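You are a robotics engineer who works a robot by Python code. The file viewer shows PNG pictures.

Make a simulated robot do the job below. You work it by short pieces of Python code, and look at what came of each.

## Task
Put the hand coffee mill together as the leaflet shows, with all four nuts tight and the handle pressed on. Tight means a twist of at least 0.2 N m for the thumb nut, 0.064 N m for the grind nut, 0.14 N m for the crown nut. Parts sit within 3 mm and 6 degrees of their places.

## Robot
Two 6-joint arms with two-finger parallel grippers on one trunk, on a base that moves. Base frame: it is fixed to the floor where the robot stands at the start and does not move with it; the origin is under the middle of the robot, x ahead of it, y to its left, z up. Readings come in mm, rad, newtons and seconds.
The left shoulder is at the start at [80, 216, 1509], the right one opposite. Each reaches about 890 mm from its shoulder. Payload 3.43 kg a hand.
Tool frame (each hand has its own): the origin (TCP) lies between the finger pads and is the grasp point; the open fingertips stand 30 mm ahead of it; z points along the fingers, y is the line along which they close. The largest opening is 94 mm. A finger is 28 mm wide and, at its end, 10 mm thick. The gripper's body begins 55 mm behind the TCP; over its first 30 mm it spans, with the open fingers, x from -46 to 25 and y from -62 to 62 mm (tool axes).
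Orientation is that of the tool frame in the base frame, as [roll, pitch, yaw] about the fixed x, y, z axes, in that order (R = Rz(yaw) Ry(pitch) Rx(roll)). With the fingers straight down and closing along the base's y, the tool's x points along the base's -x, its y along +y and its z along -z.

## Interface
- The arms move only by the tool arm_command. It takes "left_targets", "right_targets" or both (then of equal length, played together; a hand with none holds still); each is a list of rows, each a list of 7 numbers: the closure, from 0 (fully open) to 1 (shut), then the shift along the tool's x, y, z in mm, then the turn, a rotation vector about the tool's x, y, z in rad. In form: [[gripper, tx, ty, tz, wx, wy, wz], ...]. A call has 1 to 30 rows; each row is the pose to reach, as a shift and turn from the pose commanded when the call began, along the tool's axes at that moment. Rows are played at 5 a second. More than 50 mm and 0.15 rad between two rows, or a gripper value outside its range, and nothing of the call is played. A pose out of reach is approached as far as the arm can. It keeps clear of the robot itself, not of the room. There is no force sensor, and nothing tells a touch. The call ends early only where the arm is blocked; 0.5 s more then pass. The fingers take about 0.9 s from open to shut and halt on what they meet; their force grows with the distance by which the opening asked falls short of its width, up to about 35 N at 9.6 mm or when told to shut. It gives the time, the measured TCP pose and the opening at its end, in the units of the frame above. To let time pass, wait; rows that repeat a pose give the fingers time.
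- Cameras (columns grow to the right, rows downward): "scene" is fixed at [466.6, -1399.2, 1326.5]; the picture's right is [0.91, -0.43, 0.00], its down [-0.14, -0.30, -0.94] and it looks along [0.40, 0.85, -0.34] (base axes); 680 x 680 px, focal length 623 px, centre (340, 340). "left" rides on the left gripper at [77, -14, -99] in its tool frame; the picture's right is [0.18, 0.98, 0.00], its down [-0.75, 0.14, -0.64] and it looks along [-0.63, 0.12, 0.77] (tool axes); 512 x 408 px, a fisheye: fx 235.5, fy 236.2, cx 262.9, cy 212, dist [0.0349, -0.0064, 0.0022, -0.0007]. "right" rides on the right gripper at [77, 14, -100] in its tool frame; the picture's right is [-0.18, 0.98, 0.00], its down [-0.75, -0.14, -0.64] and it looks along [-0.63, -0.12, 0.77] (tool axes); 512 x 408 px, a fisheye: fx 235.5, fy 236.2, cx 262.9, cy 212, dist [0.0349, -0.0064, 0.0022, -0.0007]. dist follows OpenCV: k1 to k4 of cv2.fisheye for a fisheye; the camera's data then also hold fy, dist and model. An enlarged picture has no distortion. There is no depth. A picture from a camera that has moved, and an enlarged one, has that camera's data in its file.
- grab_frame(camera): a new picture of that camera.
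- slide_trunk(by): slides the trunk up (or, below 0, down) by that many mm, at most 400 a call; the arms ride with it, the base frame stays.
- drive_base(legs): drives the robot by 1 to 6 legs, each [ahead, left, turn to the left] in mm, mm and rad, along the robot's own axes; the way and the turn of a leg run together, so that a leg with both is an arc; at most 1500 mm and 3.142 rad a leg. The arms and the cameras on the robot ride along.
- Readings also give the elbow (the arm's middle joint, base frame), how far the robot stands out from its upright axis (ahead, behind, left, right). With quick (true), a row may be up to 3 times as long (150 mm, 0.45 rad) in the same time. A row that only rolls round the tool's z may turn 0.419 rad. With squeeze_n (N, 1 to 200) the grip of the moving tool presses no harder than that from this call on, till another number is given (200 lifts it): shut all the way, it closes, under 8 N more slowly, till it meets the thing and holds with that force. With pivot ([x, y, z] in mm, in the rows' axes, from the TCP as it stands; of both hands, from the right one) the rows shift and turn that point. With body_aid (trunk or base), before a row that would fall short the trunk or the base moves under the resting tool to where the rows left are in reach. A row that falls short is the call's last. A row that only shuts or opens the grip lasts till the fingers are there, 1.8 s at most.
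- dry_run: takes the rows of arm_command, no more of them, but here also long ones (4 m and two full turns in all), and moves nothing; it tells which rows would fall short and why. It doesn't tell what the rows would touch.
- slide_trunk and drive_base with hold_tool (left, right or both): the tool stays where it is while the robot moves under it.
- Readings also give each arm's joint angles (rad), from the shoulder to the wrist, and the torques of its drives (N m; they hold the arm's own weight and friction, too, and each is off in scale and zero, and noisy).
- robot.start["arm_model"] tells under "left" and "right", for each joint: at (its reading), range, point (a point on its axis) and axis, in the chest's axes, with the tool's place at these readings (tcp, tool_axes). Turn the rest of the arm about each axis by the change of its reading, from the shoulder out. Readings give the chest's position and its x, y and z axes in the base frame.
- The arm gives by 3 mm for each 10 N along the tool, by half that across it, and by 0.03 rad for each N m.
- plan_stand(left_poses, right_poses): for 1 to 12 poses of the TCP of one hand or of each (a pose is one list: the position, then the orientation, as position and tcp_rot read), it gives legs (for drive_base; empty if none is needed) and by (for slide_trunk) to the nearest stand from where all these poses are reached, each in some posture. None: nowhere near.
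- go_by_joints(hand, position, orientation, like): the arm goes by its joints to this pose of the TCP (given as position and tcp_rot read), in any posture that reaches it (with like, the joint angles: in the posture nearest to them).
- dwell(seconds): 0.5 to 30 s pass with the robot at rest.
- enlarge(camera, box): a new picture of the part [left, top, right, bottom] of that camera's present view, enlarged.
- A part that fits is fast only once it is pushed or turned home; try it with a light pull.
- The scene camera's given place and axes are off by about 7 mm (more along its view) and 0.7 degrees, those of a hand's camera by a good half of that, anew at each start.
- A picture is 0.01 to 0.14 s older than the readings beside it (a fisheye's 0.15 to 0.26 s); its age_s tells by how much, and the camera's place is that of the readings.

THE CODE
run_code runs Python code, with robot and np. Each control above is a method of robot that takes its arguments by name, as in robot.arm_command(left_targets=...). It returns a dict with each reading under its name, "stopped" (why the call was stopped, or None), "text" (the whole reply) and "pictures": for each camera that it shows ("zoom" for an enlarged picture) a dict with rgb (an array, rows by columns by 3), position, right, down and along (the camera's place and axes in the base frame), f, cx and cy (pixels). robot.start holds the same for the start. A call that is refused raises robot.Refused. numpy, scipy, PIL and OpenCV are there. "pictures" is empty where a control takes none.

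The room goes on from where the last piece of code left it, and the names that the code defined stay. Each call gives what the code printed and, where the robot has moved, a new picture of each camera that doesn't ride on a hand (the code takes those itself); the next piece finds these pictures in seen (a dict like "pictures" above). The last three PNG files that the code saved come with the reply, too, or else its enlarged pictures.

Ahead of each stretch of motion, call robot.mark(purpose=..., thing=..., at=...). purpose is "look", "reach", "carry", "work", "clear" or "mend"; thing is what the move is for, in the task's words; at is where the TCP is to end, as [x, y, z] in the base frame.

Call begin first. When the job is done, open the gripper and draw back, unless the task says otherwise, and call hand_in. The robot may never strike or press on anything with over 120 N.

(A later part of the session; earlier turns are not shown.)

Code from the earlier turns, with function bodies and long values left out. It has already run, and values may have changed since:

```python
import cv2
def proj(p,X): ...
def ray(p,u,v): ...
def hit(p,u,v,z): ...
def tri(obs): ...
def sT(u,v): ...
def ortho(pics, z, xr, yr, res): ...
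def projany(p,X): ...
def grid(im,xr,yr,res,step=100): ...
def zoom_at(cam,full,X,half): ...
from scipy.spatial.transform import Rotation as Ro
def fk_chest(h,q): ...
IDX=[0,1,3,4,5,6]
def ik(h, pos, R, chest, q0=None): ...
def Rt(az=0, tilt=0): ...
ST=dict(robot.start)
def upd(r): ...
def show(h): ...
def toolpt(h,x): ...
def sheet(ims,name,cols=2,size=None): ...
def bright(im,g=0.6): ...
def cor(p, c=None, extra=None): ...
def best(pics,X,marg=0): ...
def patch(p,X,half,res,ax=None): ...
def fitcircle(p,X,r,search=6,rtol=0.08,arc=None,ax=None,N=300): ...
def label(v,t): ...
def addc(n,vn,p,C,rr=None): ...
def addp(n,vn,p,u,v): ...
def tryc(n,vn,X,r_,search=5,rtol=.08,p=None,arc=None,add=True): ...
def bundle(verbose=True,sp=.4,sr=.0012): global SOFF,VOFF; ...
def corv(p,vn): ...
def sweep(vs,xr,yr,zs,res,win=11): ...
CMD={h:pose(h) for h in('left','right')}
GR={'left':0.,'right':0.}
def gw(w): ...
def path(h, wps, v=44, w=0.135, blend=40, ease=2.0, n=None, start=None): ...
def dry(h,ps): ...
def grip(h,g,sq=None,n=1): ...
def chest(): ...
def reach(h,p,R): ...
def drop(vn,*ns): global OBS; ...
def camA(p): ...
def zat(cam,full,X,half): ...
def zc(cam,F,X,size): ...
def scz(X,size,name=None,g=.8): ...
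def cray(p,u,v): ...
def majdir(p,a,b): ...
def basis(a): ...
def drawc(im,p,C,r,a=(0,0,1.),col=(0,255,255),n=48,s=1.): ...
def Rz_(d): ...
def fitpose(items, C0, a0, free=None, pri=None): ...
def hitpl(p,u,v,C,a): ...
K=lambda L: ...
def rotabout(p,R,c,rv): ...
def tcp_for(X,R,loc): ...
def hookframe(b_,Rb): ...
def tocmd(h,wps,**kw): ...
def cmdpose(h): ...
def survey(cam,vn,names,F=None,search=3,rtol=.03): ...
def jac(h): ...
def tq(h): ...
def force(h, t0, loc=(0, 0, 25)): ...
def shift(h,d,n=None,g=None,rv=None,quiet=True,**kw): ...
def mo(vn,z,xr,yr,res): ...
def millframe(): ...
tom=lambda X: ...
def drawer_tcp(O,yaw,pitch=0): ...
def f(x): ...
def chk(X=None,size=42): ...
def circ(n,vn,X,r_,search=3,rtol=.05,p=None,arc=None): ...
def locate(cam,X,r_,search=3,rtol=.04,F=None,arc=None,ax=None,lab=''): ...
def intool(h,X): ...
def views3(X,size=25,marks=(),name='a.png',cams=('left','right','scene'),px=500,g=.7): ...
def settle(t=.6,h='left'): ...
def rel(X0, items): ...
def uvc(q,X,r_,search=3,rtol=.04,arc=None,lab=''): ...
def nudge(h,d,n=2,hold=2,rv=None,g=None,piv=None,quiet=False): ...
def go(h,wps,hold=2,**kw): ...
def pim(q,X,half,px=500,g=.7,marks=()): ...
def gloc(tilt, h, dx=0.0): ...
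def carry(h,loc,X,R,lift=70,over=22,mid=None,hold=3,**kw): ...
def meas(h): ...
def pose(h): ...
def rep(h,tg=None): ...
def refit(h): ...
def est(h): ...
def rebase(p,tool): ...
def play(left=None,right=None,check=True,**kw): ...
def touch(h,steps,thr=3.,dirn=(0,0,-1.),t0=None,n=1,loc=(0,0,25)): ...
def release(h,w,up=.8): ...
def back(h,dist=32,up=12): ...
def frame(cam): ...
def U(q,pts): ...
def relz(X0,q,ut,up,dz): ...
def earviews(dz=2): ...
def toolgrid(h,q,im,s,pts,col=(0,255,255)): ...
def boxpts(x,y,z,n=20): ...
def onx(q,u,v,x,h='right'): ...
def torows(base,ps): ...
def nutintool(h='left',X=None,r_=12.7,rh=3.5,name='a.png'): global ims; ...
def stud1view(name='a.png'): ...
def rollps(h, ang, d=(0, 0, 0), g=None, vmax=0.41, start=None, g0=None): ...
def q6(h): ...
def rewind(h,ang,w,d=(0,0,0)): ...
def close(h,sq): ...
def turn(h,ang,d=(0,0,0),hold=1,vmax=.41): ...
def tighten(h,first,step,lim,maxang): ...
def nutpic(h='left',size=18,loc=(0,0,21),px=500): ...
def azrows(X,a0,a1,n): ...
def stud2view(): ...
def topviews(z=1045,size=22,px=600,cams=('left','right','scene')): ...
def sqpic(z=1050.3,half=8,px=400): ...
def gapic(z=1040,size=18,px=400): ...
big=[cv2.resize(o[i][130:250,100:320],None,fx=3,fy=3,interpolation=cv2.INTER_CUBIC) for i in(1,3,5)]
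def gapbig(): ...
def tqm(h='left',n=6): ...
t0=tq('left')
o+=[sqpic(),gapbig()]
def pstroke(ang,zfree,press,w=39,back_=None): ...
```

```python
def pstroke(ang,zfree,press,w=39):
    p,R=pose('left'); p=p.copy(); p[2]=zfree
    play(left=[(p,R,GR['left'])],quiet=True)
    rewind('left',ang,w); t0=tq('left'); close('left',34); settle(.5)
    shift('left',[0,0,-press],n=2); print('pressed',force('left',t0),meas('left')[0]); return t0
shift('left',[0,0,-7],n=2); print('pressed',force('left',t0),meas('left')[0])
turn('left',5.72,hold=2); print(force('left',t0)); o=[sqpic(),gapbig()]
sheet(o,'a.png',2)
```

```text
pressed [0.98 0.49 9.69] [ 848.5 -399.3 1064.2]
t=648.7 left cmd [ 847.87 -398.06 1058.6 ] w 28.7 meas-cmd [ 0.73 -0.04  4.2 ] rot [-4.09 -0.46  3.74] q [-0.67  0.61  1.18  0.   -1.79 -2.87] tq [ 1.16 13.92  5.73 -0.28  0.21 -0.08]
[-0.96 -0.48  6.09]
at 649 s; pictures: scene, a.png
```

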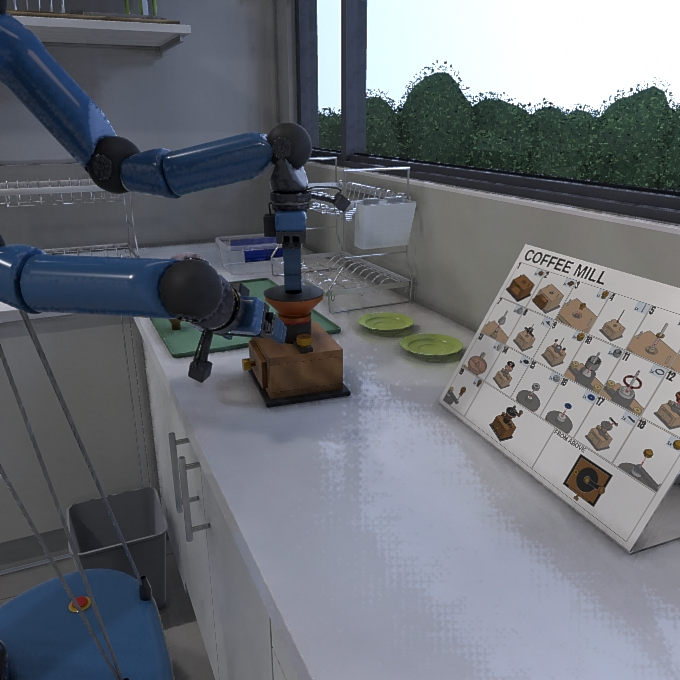

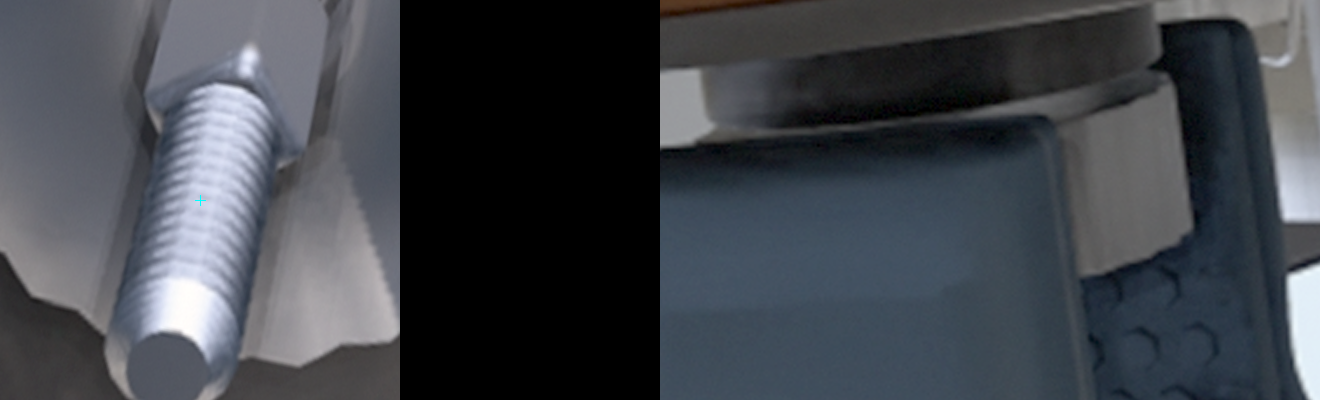

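```python
def sqpic(z=1050.3,half=8,px=330):
    F=frame('left'); X=toolpt('left',[0,0,0])[0]; X[2]=z-(meas('left')[0][2]-X[2]); p=zc('left',F,X,12); return pim(cor(p),X,half,px,g=.8)
t0=pstroke(5.72,1064.8,14.)
o=[sqpic()]
for a_ in(3.2,.85,.85,.82):
    turn('left',a_,hold=1); print('  F',force('left',t0)); o.append(label(sqpic(),f'{q6("left")} tq {tq("left")[-1]}'))
sheet(o,'a.png',5); sheet([gapbig()],'b.png',1)
```

```text
t=657.7 left cmd [ 847.87 -398.06 1064.8 ] w 30.4 meas-cmd [ 0.73  0.76 -0.4 ] rot [4.19 0.99 0.93] q [-0.67  0.62  1.18 -0.   -1.8   2.85] tq [ 0.48 17.19  8.   -0.07 -0.02 -0.01]
pressed [-0.47  0.92 22.06] [ 847.1 -398.6 1063.6]
t=661.5 left cmd [ 847.87 -398.06 1050.8 ] w 28.8 meas-cmd [ 1.53 -2.24 11.5 ] rot [-5.41 -2.67  9.74] q [-0.67  0.62  1.16  0.   -1.78 -0.34] tq [-1.22  5.03  0.97  0.1  -0.15 -0.14]
  F [ 1.7   0.66 21.2 ]
t=663.3 left cmd [ 847.87 -398.06 1050.8 ] w 28.8 meas-cmd [-0.07 -3.14 12.5 ] rot [-5.16 -3.24  7.75] q [-0.67  0.62  1.17  0.   -1.78 -1.19] tq [ 1.71  5.05  1.25 -0.48  0.1  -0.15]
  F [-1.37 -1.42 21.72]
t=665.2 left cmd [ 847.87 -398.06 1050.8 ] w 28.8 meas-cmd [-0.97 -0.74 10.8 ] rot [0.13 1.16 4.75] q [-0.67  0.62  1.16  0.   -1.78 -2.04] tq [ 1.65  7.14  1.43 -0.56  0.73 -0.14]
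  F [-3.55  0.03 21.17]
t=667.1 left cmd [ 847.87 -398.06 1050.8 ] w 28.8 meas-cmd [-1.07  0.06 11.1 ] rot [  4.27 -14.76   7.8 ] q [-0.67  0.62  1.17 -0.01 -1.78 -2.86] tq [ 0.84  5.33  1.36  0.33  0.59 -0.18]
  F [-1.33  1.98 22.95]
at 667 s; pictures: scene, a.png, b.png
```

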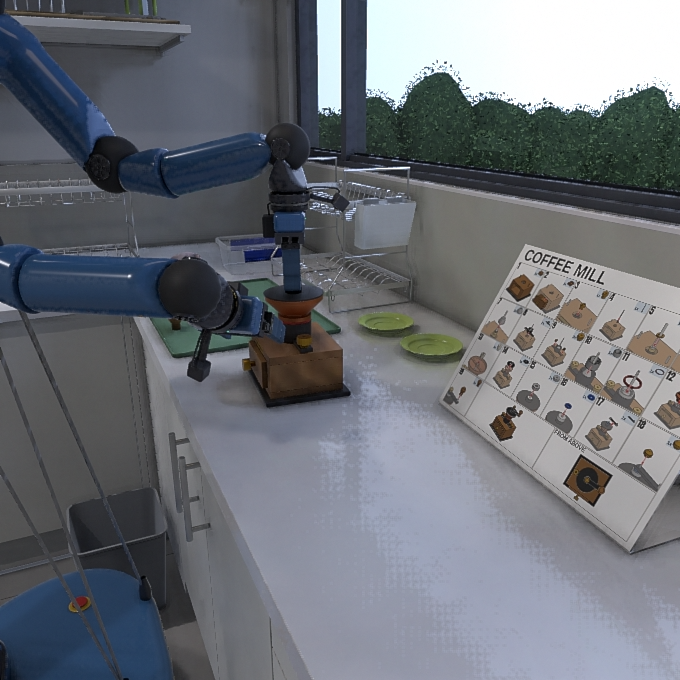

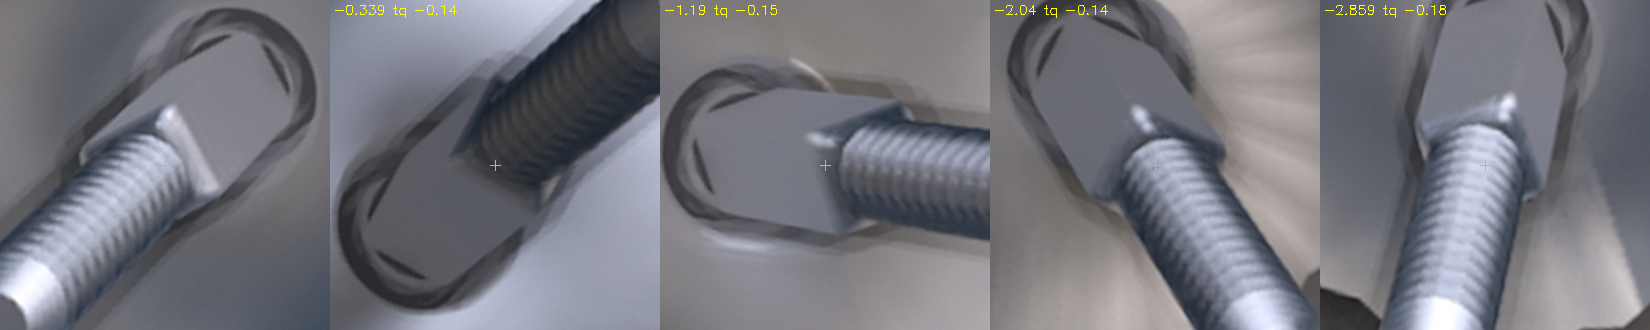

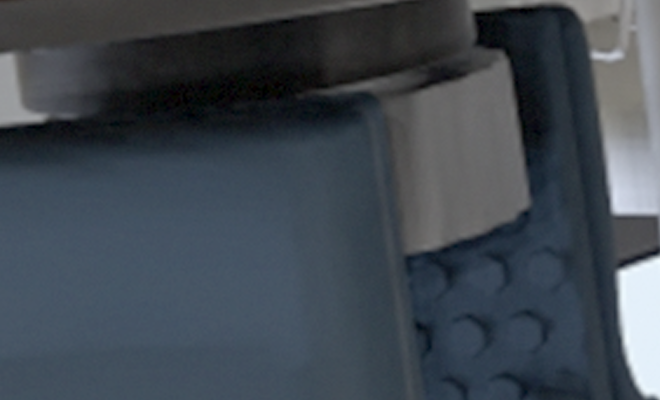

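```python
AXL=np.array([847.9,-398.3]); AXR=np.array([849.5,-398.0])
pl,Rl=pose('left'); azl=np.degrees(np.arctan2(-Rl[1,0],-Rl[0,0]))-360; print(azl)
for az in(45,60,75,90,105):
  for tl in(84,):
    R=Rt(az,tl); a=np.array([np.cos(np.radians(az)),np.sin(np.radians(az)),0])
    tg=tcp_for(np.r_[AXR,1025.]+a*4,R,[14,0,30]); q,e=reach('right',tg,R)
    pr=[(tg-a*60+[0,0,6],R,gw(44)),(tg-a*30+[0,0,3],R,gw(44)),(tg,R,gw(44)),(tg,R,gw(30))]
    pls=[(np.r_[AXL,1100.],Rl,gw(20))]*4+[(np.r_[AXL,1086.],Rt(a_,0),gw(5)) for a_ in np.linspace(azl,azl+320,16)]
    pr=pr+[pr[-1]]*(len(pls)-len(pr))
    r=robot.dry_run(left_targets=torows(pose('left'),pls),right_targets=torows(pose('right'),pr))
    print(az,tl,tg,q[IDX],e,r['text'][:330])
```

```text
-202.73185881483116
45 84 [ 832.27 -415.23 1042.06] [ 0.26 -0.15  1.57  1.53 -1.04 -1.67] 0.0 every row is in reach
60 84 [ 837.31 -419.11 1042.06] [ 0.32  0.01  1.41  1.49 -1.36 -1.7 ] 0.0 every row is in reach
75 84 [ 843.19 -421.54 1042.06] [ 0.33  0.19  1.19  1.45 -1.62 -1.77] 0.0 every row is in reach
90 84 [ 849.5  -422.37 1042.06] [ 0.3   0.39  0.89  1.38 -1.84 -1.9 ] 0.0 every row is in reach
105 84 [ 855.81 -421.54 1042.06] [ 0.26  0.76  0.22  1.17 -1.93 -2.26] 1.3 right hand would fall short: row 1, 2 (row 1: joint 5 at its end (1 is at the shoulder); short by 11.0 mm and 0.07 rad; another posture of the arm reaches the last pose; with body_aid the robot looks for a place from which the rows are in reach)
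at 667 s; pictures: scene
```

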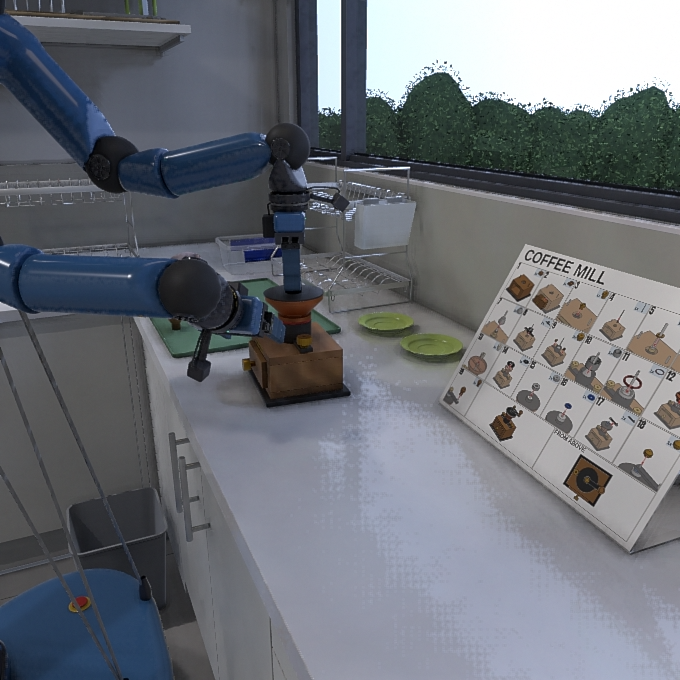

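```python
p,R=pose('left'); p=p.copy(); p[2]=1064.
robot.mark(purpose='clear',thing='grind nut',at=[848,-398,1087])
play(left=[(p-[0,0,5],R,1.),(p,R,1.)],quiet=True); play(left=[(p,R,gw(39))],quiet=True)
go('left',[(np.r_[AXL,1080.],R,gw(39)),(np.r_[AXL,1090.],R,gw(14))],v=14,hold=2)
V=topviews(z=1042,size=20,px=600); G0=gapbig(); S0=sqpic(px=400); sheet([G0,S0],'b.png',2)
RH=Rt(40,84); a=np.array([np.cos(np.radians(40)),np.sin(np.radians(40)),0])
tgR=tcp_for(np.r_[AXR,1025.]+a*5,RH,[14,0,30])
robot.mark(purpose='reach',thing='grind nut (to hold it)',at=tgR.round().tolist())
go('right',[(tgR-a*85+[0,0,8],Rt(43,78),gw(50)),(tgR-a*40+[0,0,5],RH,gw(44)),(tgR+[0,0,3],RH,gw(44))],v=30,blend=20,hold=3)
V=views3(np.array([849.5,-398,1042]),36,[],px=660,name='c.png')
```

```text
t=671.2 left cmd [ 847.9 -398.3 1090. ] w 13.9 meas-cmd [-1.6 -0.6  0.7] rot [ 2.39 -1.   -1.25] q [-0.67  0.62  1.25 -0.   -1.87 -2.86] tq [ 0.47 17.35  7.48 -0.07  0.02  0.  ]
t=674.1 right cmd [ 831.6  -413.02 1045.06] w 43.6 meas-cmd [ 0.   -1.58  1.04] rot [-0.18  3.83 -1.07] q [ 0.23 -0.21  1.64  1.54 -0.92 -1.66] tq [-0.04  5.94  7.58  0.95 -0.12 -0.05]
at 674 s; pictures: scene, a.png, b.png, c.png
```

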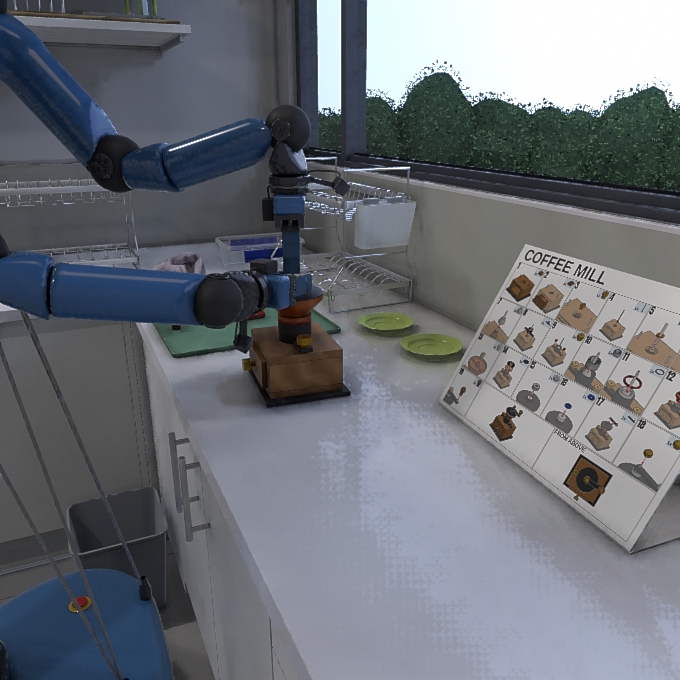

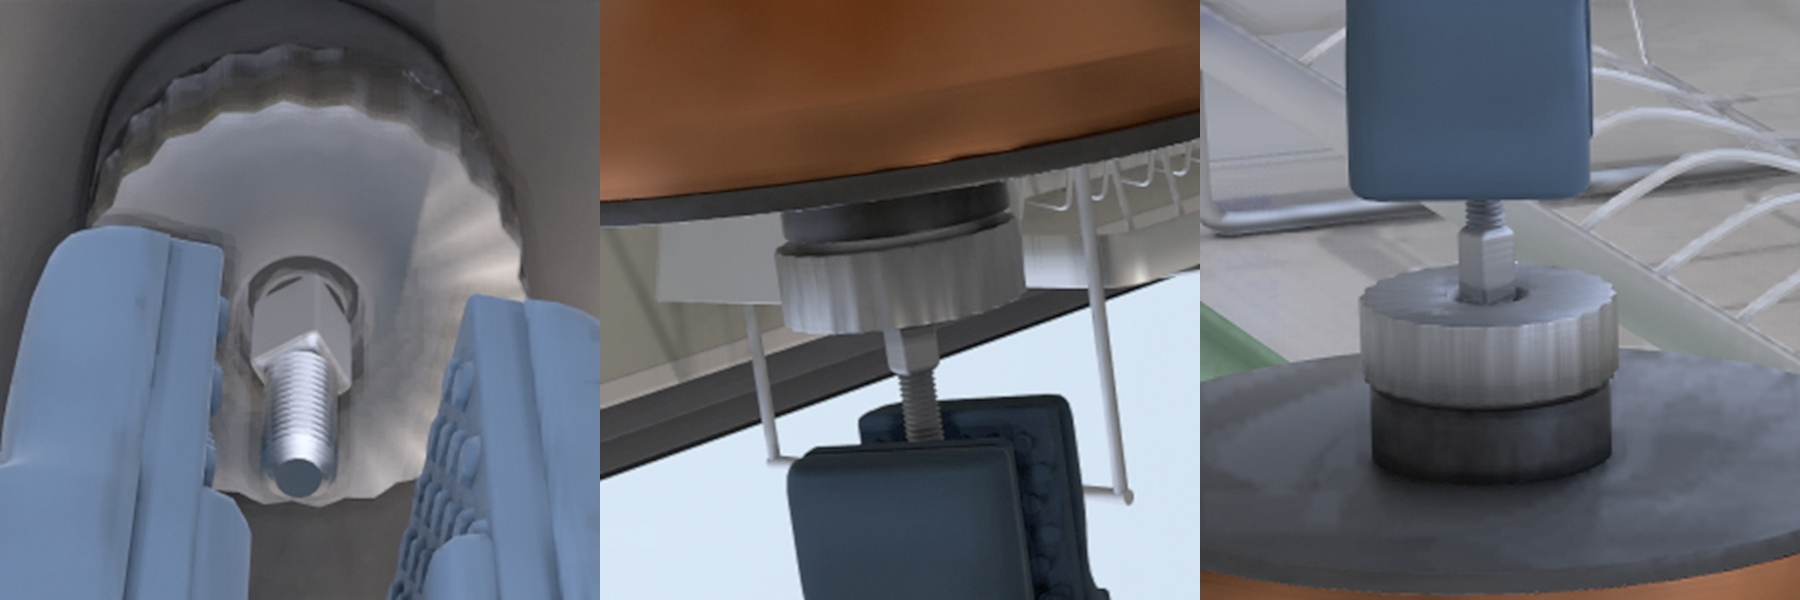

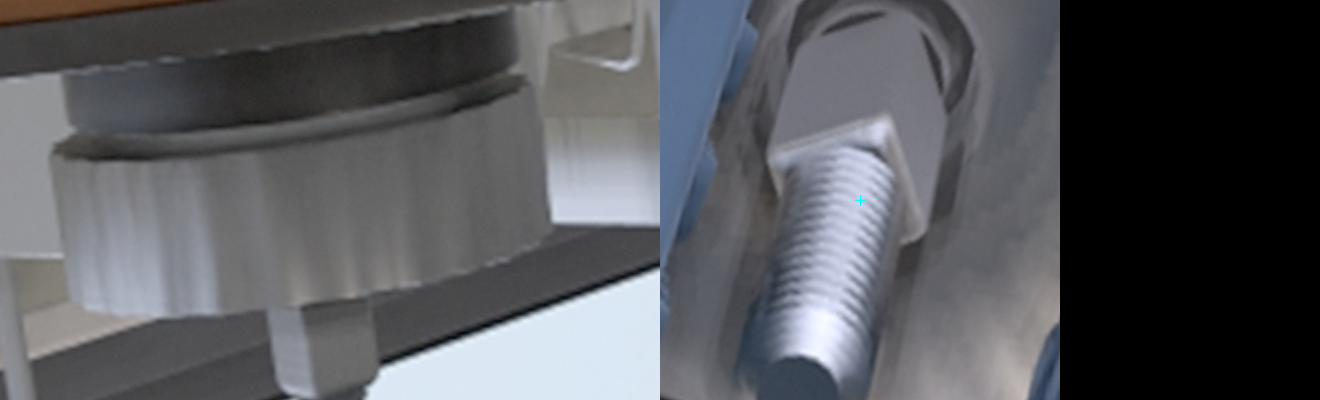

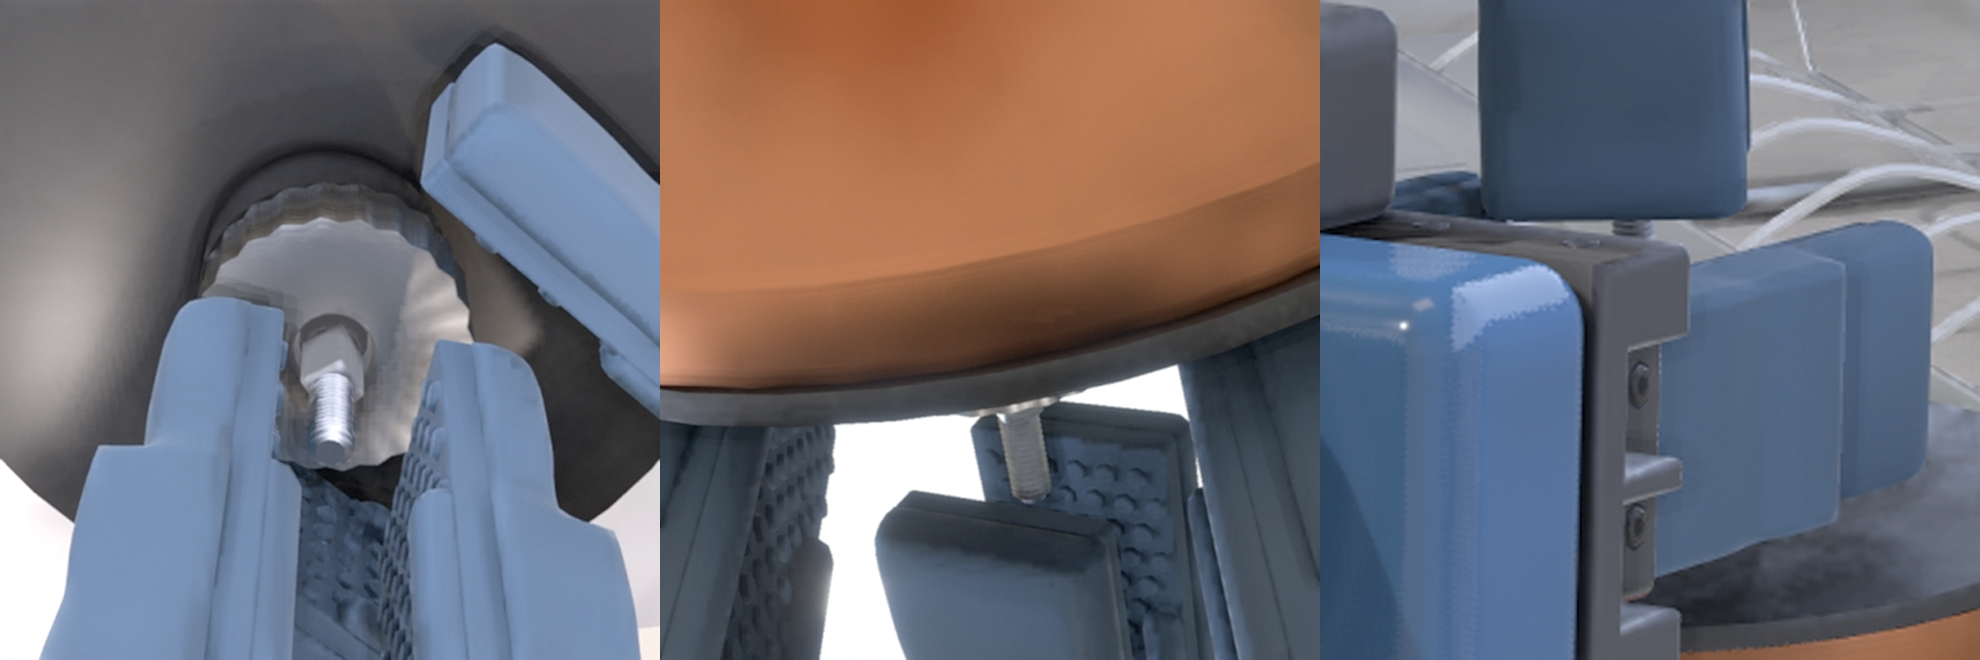

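```python
sc=V['scene']; s=sc['s']; n_=np.array([np.sin(np.radians(40)),-np.cos(np.radians(40)),0])
for uv in[(603,478),(600,224)]:
    X=hitpl(sc,uv[0]/s,uv[1]/s,np.r_[AXR,0]+n_*27,n_); print('finger',X,(X-np.r_[AXR,X[2]])@a)
im=cv2.resize(bright(sc['rgb'],.7),(900,900),interpolation=cv2.INTER_CUBIC)
# lid's near edge on top
print('lid top',[hitpl(sc,560/s,v/s,np.r_[AXR,0],np.array([0,0,1.]))[2] for v in[622]])
def cylhit(q,u,v,c,r_):
    d=ray(q,u,v); o=q['position']-np.r_[c,0]; A=d[:2]@d[:2]; Bq=2*o[:2]@d[:2]; Cq=o[:2]@o[:2]-r_*r_; t=(-Bq-np.sqrt(Bq*Bq-4*A*Cq))/(2*A); return q['position']+t*d
print('lid edge',cylhit(sc,480/s,632/s,AXR,53.5))
print('left finger low edge',hitpl(sc,300/s,220/s,np.r_[AXR,0]+pose('left')[1][:,1]*13*np.sign(-pose('left')[1][1,1]),pose('left')[1][:,1]))
lf=V['left']; s=lf['s']
cn=hit(lf,335/s,342/s,1044.5); print('nut centre',cn)
for uv in[(425,190),(490,252),(600,345)]:
    X=hit(lf,uv[0]/s,uv[1]/s,1057.); print(X,(X-cn)@n_,(X-cn)@a)
rr=V['right']; s=rr['s']
for uv in[(368,450),(172,430),(522,370)]:
    print(intool('right',hitpl(rr,uv[0]/s,uv[1]/s,np.r_[AXR,0],a)))
```

```text
finger [ 878.6  -408.83 1024.44] 15.329071619404115
finger [ 879.06 -408.45 1053.87] 15.92747040729213
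lid top [np.float64(0.0)]
lid edge [ 846.13 -451.39 1021.74]
left finger low edge [ 842.77 -409.28 1058.55]
nut centre [ 851.19 -398.58 1044.5 ]
[ 871.51 -411.82 1057.  ] 23.206836078700082 7.05509919862521
[ 864.11 -416.95 1057.  ] 22.38562544659075 -1.9062473851228836
[ 851.91 -426.49 1057.  ] 21.84844930572656 -17.392799094084996
[-14.47   1.9   21.98]
[ -7.9  -21.23  22.67]
[-6.57 21.41 22.81]
at 674 s; pictures: none, as the robot has not moved
```

```python
tr0=tq('right')
nudge('right',-n_*1.1-a*1.+[0,0,-3.3],n=2,hold=1); print(force('right',tr0))
robot.mark(purpose='work',thing='grind nut',at=[848,-398,1086])
close('right',16)
t0=tq('left'); nudge('left',[.3,0,-3.3],n=2,hold=1); print(force('left',t0)); rep('right')
close('left',34); settle(.6); print(force('left',t0),force('right',tr0))
V=views3(np.array([849.5,-398,1048]),30,[],px=660,name='a.png')
```

```text
t=674.8 right cmd [ 830.12 -412.82 1041.76] w 43.6 meas-cmd [-0.12 -1.18  1.74] rot [ 1.21  1.1  -2.03] q [ 0.23 -0.21  1.64  1.55 -0.92 -1.67] tq [ 0.15  5.34  7.19  1.01 -0.16 -0.08]
[ 1.45  0.87 -0.17]
t=677.6 left cmd [ 848.2 -398.3 1086.7] w 13.9 meas-cmd [-1.5 -0.1 -0.1] rot [ 3.16  0.84 -1.26] q [-0.67  0.62  1.24 -0.   -1.86 -2.87] tq [ 0.2  16.76  7.72 -0.06  0.12  0.03]
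[-0.09  0.38  0.78]
t=677.6 right cmd [ 830.12 -412.82 1041.76] w 31.1 meas-cmd [-0.92 -1.88  0.94] rot [-0.06 -2.58 -2.04] q [ 0.23 -0.21  1.64  1.55 -0.92 -1.68] tq [-0.08  5.05  6.88  0.84 -0.07 -0.12]
t=679.5 left cmd [ 848.2 -398.3 1086.7] w 3.2 meas-cmd [-0.4 -1.4 -1.4] rot [ 3.16  0.84 -1.26] q [-0.67  0.62  1.24 -0.   -1.86 -2.86] tq [ 0.6  17.84  7.95 -0.16  0.01 -0.03]
[-0.07 -0.33 -1.07] [0.66 1.01 0.93]
at 680 s; pictures: scene, a.png
```

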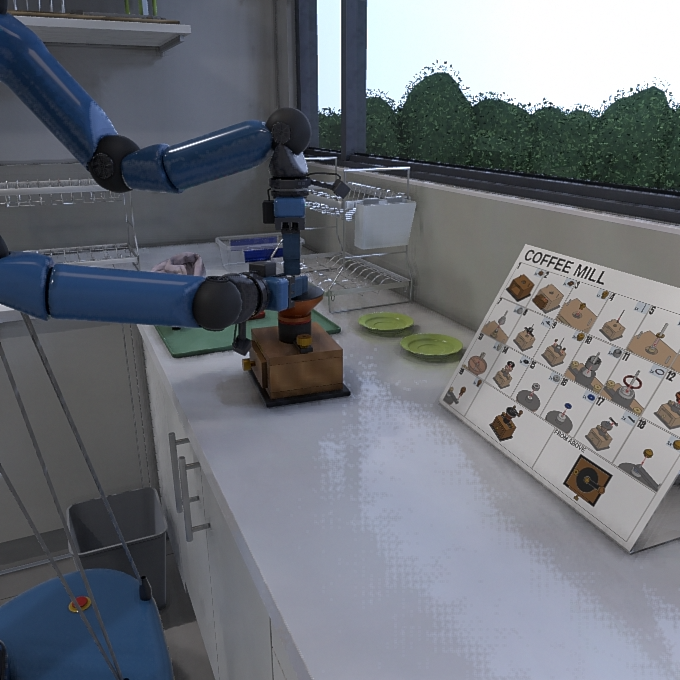

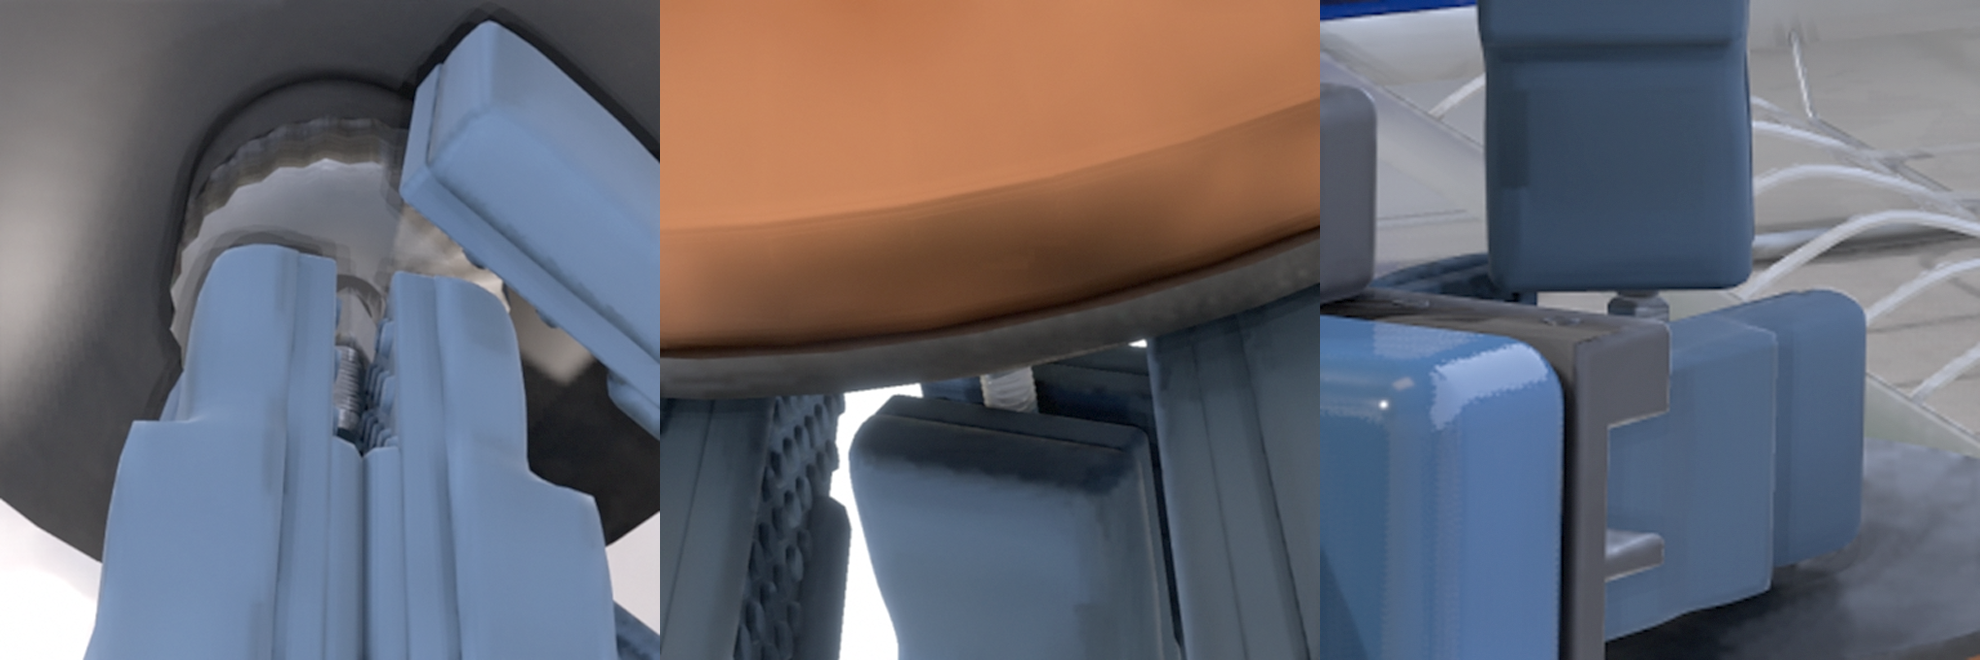

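```python
sc=V['scene']; s=sc['s']; vd=np.array([.357,.934,0])
def zat_(u,v,P): return hitpl(sc,u/s,v/s,np.r_[P[:2],0],vd)
print('right near top',zat_(510,291,np.r_[AXR,0]+n_*19+a*3),'low',zat_(510,548,np.r_[AXR,0]+n_*21+a*3))
print('right far top',zat_(165,255,np.r_[AXR,0]-n_*18+a*0))
print('left low',zat_(300,290,np.r_[AXR,0]-vd*6))
print('square top',zat_(318,297,np.r_[AXR,0]))
```

```text
right near top [ 866.78 -411.69 1053.62] low [ 865.75 -412.33 1024.17]
right far top [ 836.29 -383.58 1054.87]
left low [ 845.15 -402.76 1054.15]
square top [ 849.13 -397.86 1051.79]
at 680 s; pictures: none, as the robot has not moved
```

```python
p,R=pose('right'); play(right=[(p,R,gw(36))],quiet=True); tr0=tq('right')
nudge('right',[0,0,-2.3],n=1,hold=1); print(force('right',tr0))
close('right',16); settle(.5,'right'); print(force('right',tr0))
V=views3(np.array([849.5,-398,1048]),30,[],px=660,name='a.png'); sc=V['scene']; s=sc['s']
```

```text
t=681.3 right cmd [ 830.12 -412.82 1039.46] w 35.8 meas-cmd [-1.72 -1.28  1.24] rot [-1.3   0.31 -5.09] q [ 0.23 -0.21  1.63  1.55 -0.92 -1.68] tq [-0.04  5.69  7.33  0.96 -0.12 -0.05]
[ 0.06 -0.07 -0.07]
t=682.9 right cmd [ 830.12 -412.82 1039.46] w 30.9 meas-cmd [-1.42 -2.48  0.54] rot [ 1.21 -2.8   0.91] q [ 0.23 -0.21  1.62  1.56 -0.93 -1.69] tq [-0.87  3.63  6.79  0.69 -0.7  -0.03]
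[ 3.02 -1.19  0.86]
at 683 s; pictures: scene, a.png
```

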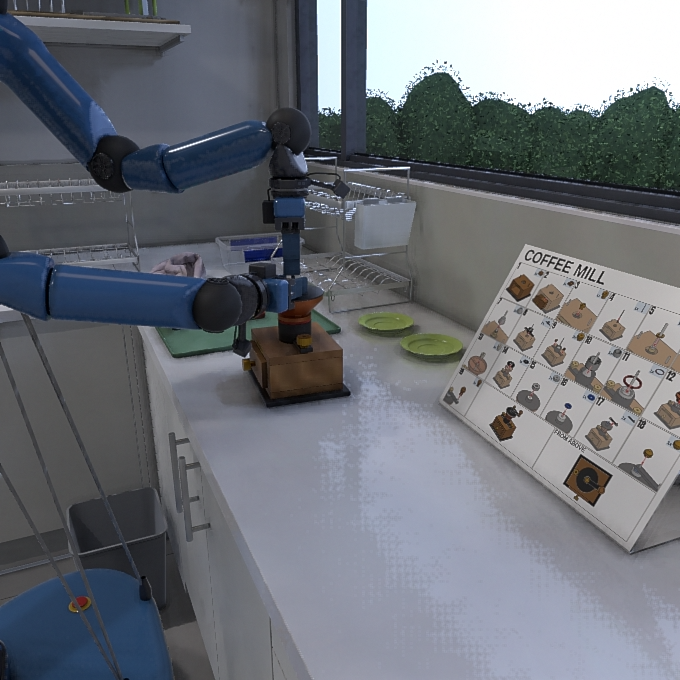

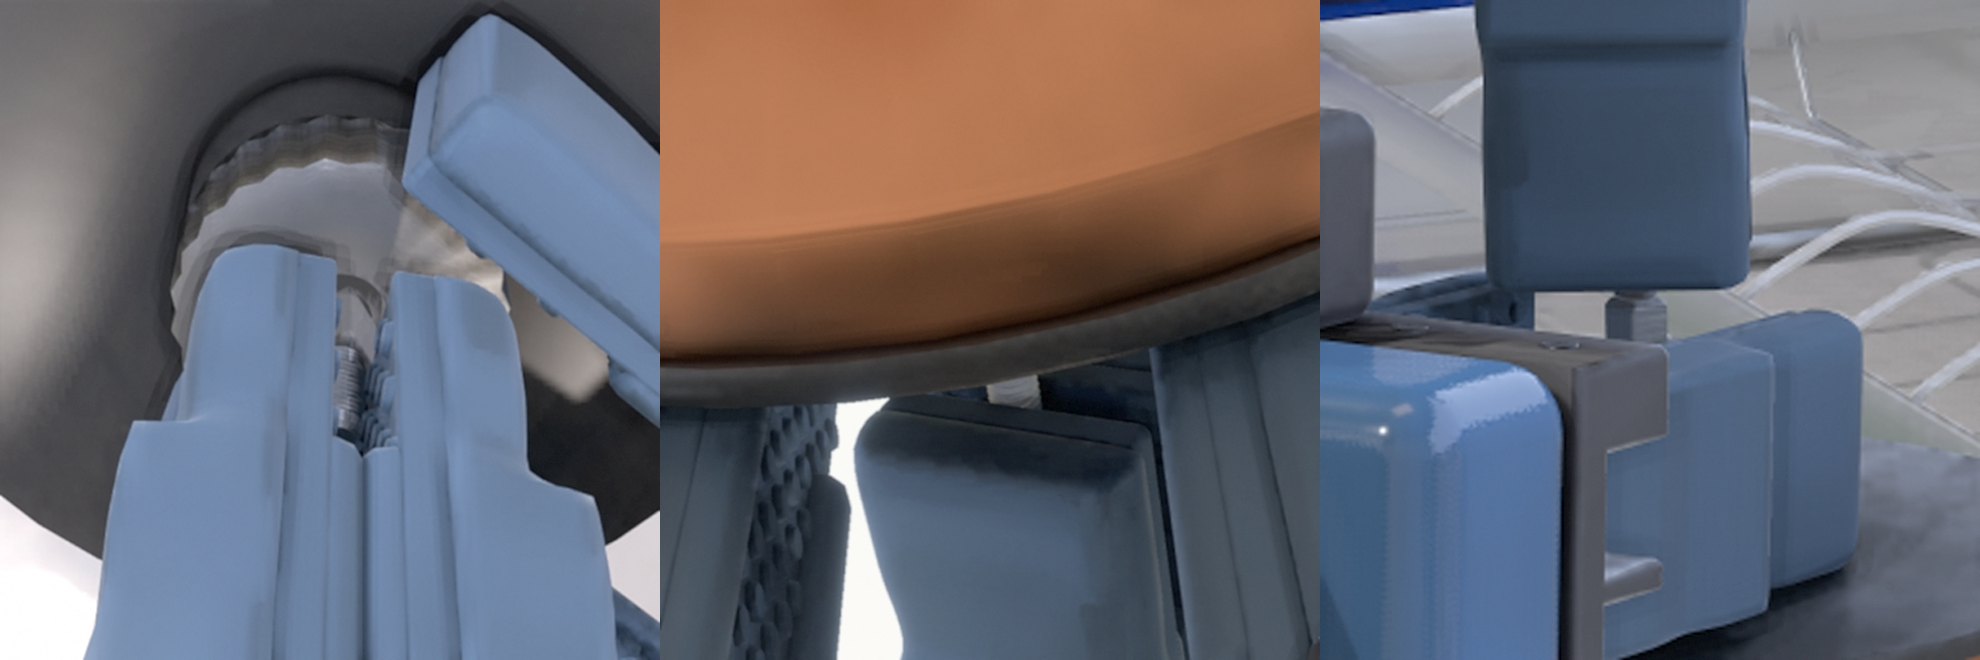

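```python
def scpic(z=1049,size=12,px=240):
    p=scz(np.array([849.5,-398,z]),size); im=bright(p['rgb'],.7); n=im.shape[0]; return cv2.resize(im[n//3:2*n//3,n//3:2*n//3],(px,px),interpolation=cv2.INTER_CUBIC)
def lpic(px=240):
    F=frame('left'); X=toolpt('left',[0,0,33])[0]; p=zc('left',F,X,10); return cv2.resize(bright(p['rgb'],.7),(px,px),interpolation=cv2.INTER_CUBIC)
oa=[scpic()]; ob=[lpic()]; tot=0
for k in range(6):
    ps=rollps('left',-.45); play(left=ps,quiet=True); tot+=.45
    e=Ro.from_matrix(meas('left')[1]@CMD['left'][1].T).as_rotvec()[2]
    print(f'turned {tot:.2f} tq6 {tq("left")[-1]:.2f} lag {e*1000:.0f} w {ST["left_width"]} F',force('left',t0),'Fr',force('right',tr0),'rw',ST['right_width'])
    oa.append(scpic()); ob.append(lpic())
    if tq('left')[-1]>.16: break
sheet(oa+[np.zeros_like(oa[0])]*(7-len(oa))+ob,'a.png',7)
```

```text
turned 0.45 tq6 0.01 lag -1 w 3.2 F [-3.48  1.01 -1.7 ] Fr [ 4.69 -0.95  0.64] rw 30.9
turned 0.90 tq6 0.02 lag -0 w 3.0 F [-2.86 -1.46 -1.43] Fr [4.08 1.75 0.8 ] rw 30.9
turned 1.35 tq6 0.04 lag 1 w 3.0 F [-1.93 -0.45  0.22] Fr [2.32 0.79 1.78] rw 30.9
turned 1.80 tq6 0.04 lag -2 w 3.4 F [ 1.43 -2.43 -2.02] Fr [2.38 3.57 0.89] rw 30.9
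turned 2.25 tq6 0.04 lag 2 w 3.4 F [ 1.88 -2.22 -0.29] Fr [-0.07  3.17  1.84] rw 30.9
turned 2.70 tq6 0.10 lag -0 w 3.4 F [ 2.44 -1.13 -0.26] Fr [-0.16  1.97  0.75] rw 30.9
at 692 s; pictures: scene, a.png
```

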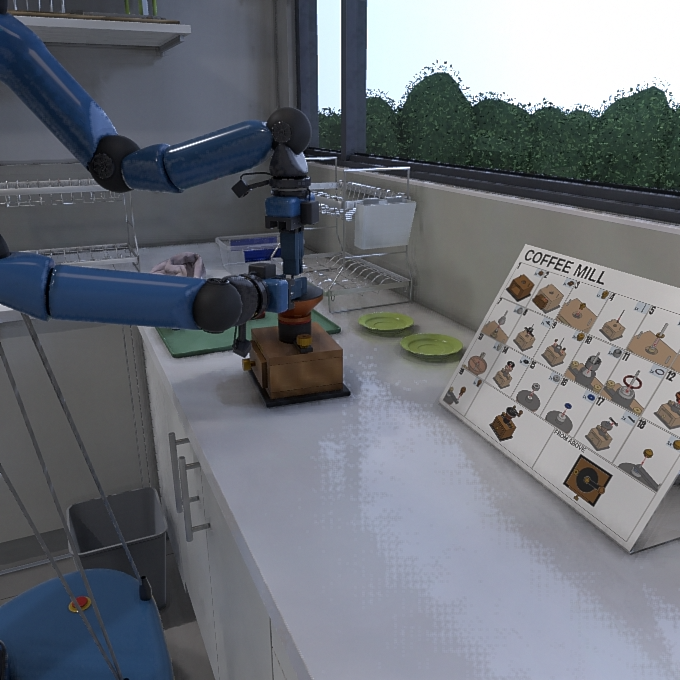

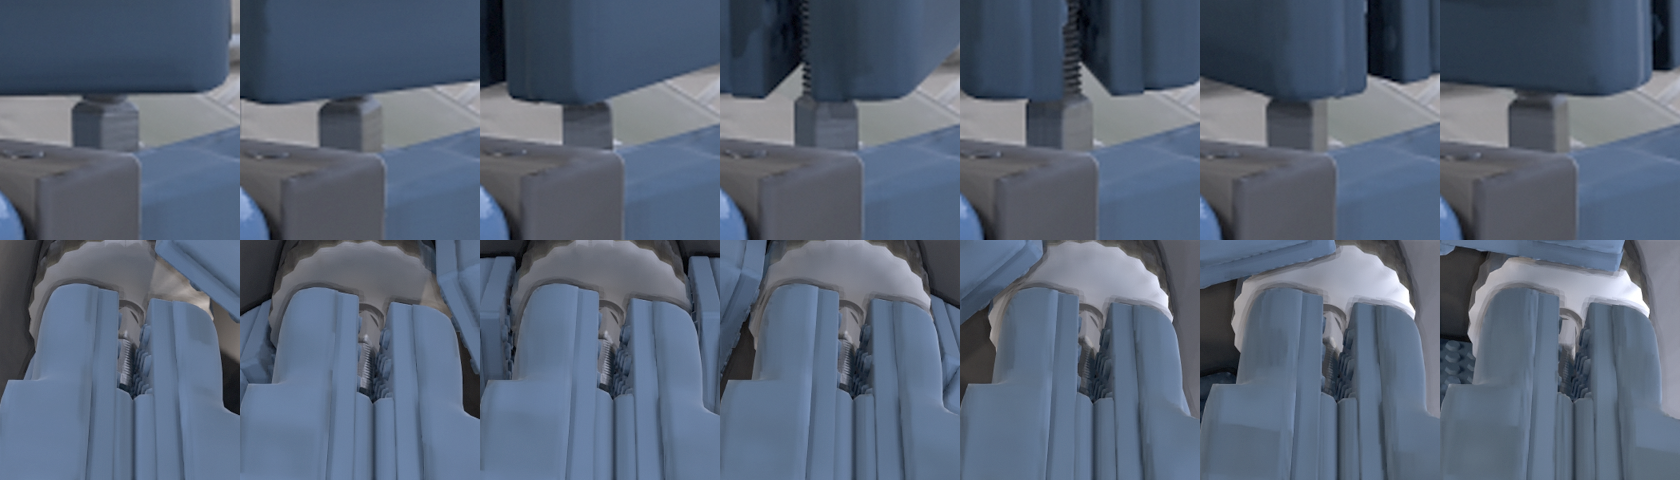

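```python
oa=[]; ob=[]; TT=[]
for k in range(7):
    ps=rollps('left',-.42); play(left=ps,quiet=True); tot+=.42
    e=Ro.from_matrix(meas('left')[1]@CMD['left'][1].T).as_rotvec()[2]; TT.append(tq('left')[-1])
    print(f'turned {tot:.2f} tq6 {tq("left")[-1]:.2f} lag {e*1000:.0f} w {ST["left_width"]} F',force('left',t0),'q6',q6('left'))
    oa.append(scpic()); ob.append(lpic())
    if len(TT)>1 and np.mean(TT[-2:])>.135: break
sheet(oa+[np.zeros_like(oa[0])]*(7-len(oa))+ob,'a.png',7)
```

```text
turned 3.12 tq6 0.02 lag 3 w 3.1 F [-0.72  2.08  3.02] q6 0.257
turned 3.54 tq6 0.00 lag 3 w 3.1 F [ 0.73  0.36 -0.17] q6 0.672
turned 3.96 tq6 0.04 lag -1 w 3.2 F [0.49 0.08 0.58] q6 1.091
turned 4.38 tq6 0.04 lag 2 w 3.2 F [-0.09  0.45  0.55] q6 1.513
turned 4.80 tq6 0.06 lag -1 w 3.1 F [-0.57  0.34 -0.53] q6 1.934
turned 5.22 tq6 0.07 lag -3 w 3.4 F [0.05 0.18 0.07] q6 2.351
turned 5.64 tq6 -0.05 lag 2 w 3.2 F [ 0.19 -0.07 -2.31] q6 2.775
at 701 s; pictures: scene, a.png
```

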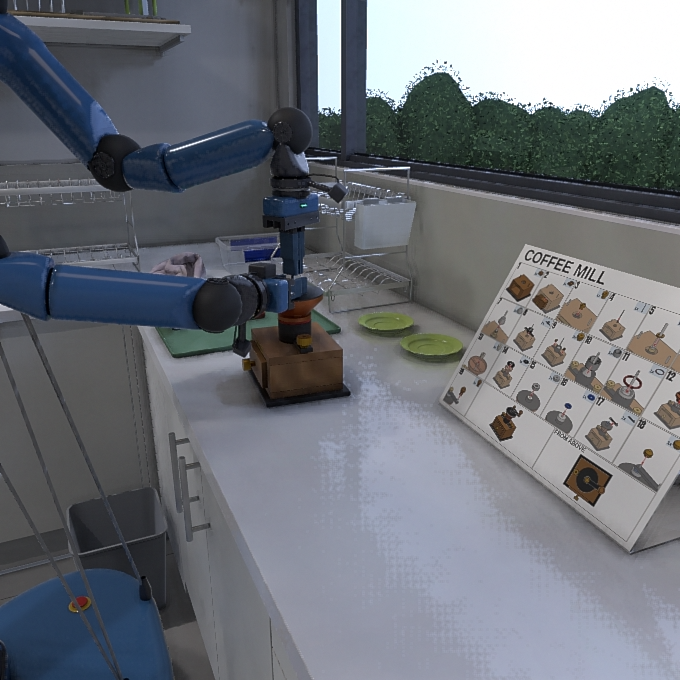

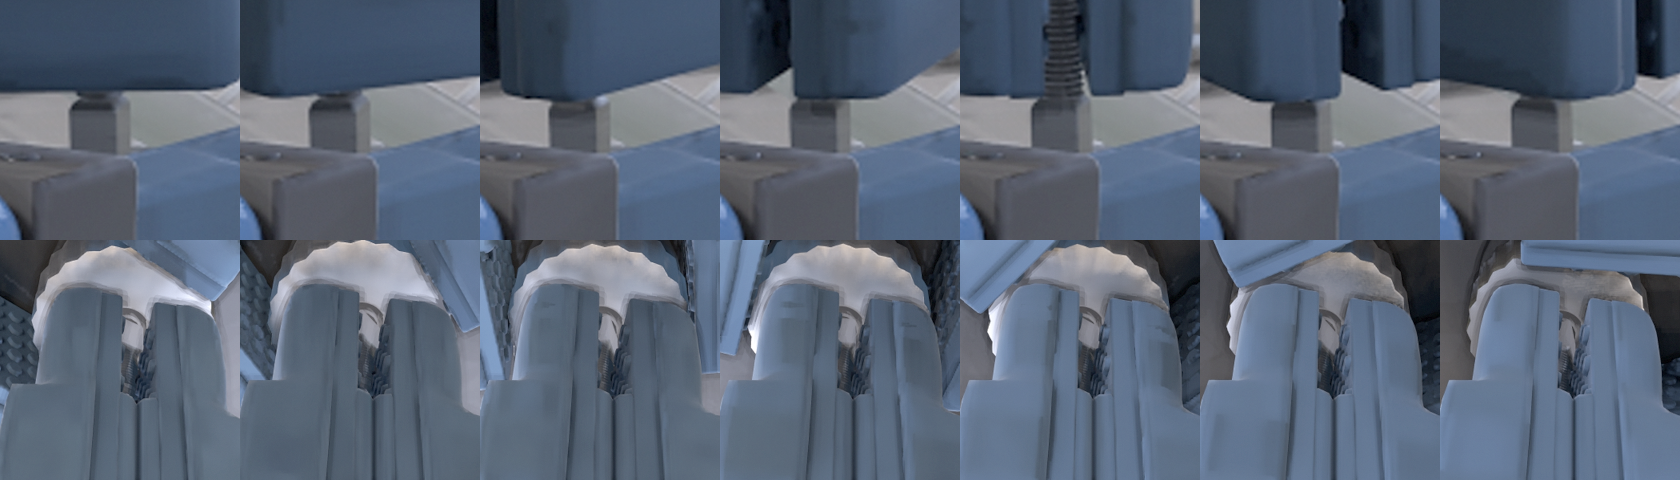

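```python
p,R=pose('left'); play(left=[(p,R,gw(13))],quiet=True); settle(.5)
S0=sqpic(z=1052,px=600,half=7); sheet([S0,scpic(px=600)],'a.png',2)
print(np.degrees(np.arctan2(-R[1,0],-R[0,0])))
```

```text
t=703.1 left cmd [ 848.2 -398.3 1086.7] w 13.4 meas-cmd [ 0.3 -1.  -1.1] rot [2.02 0.5  1.93] q [-0.67  0.63  1.23 -0.   -1.86  2.77] tq [ 0.53 17.41  7.81 -0.05  0.06 -0.04]
120.41633763895317
at 703 s; pictures: scene, a.png
```

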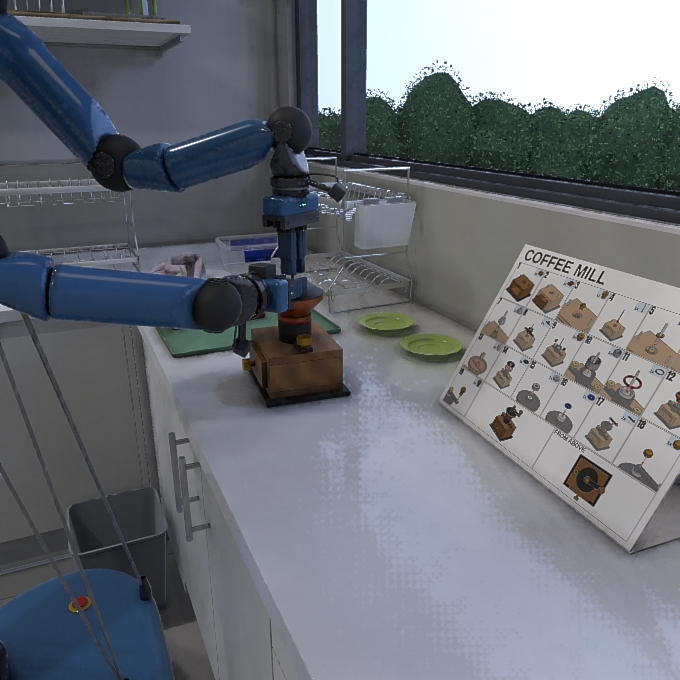

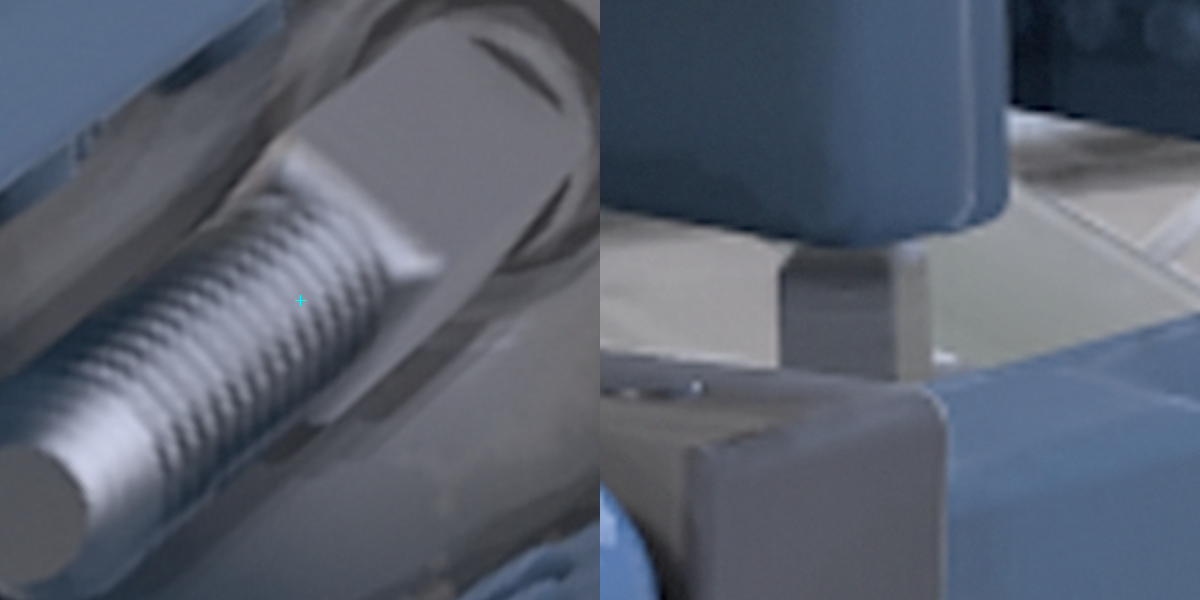

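```python
pr,Rr=pose('right'); ps=rollps('left',np.radians(120.4-49.5))
play(left=ps,right=[(pr,Rr,gw(47))],quiet=True)
t0=tq('left'); nudge('left',[.2,0,-9],n=3,hold=1); print(force('left',t0))
close('left',200); settle(.5); print(force('left',t0))
V=views3(np.array([849.5,-398,1048]),30,[],px=660,name='a.png')
```

```text
t=706.2 left cmd [ 848.4 -398.3 1077.7] w 13.4 meas-cmd [-1.6 -0.3  1.8] rot [-0.16 -3.27  2.37] q [-0.67  0.62  1.23 -0.   -1.84  1.54] tq [ 1.03 17.4   7.93 -0.05  0.   -0.05]
[ 0.08 -0.5  -0.4 ]
t=707.9 left cmd [ 848.4 -398.3 1077.7] w 4.3 meas-cmd [-1.2 -0.2  1.6] rot [-0.92 -2.62  2.37] q [-0.67  0.62  1.23 -0.   -1.84  1.54] tq [ 0.66 18.3   8.53 -0.08 -0.03 -0.01]
[ 0.28 -0.47 -2.22]
at 708 s; pictures: scene, a.png
```

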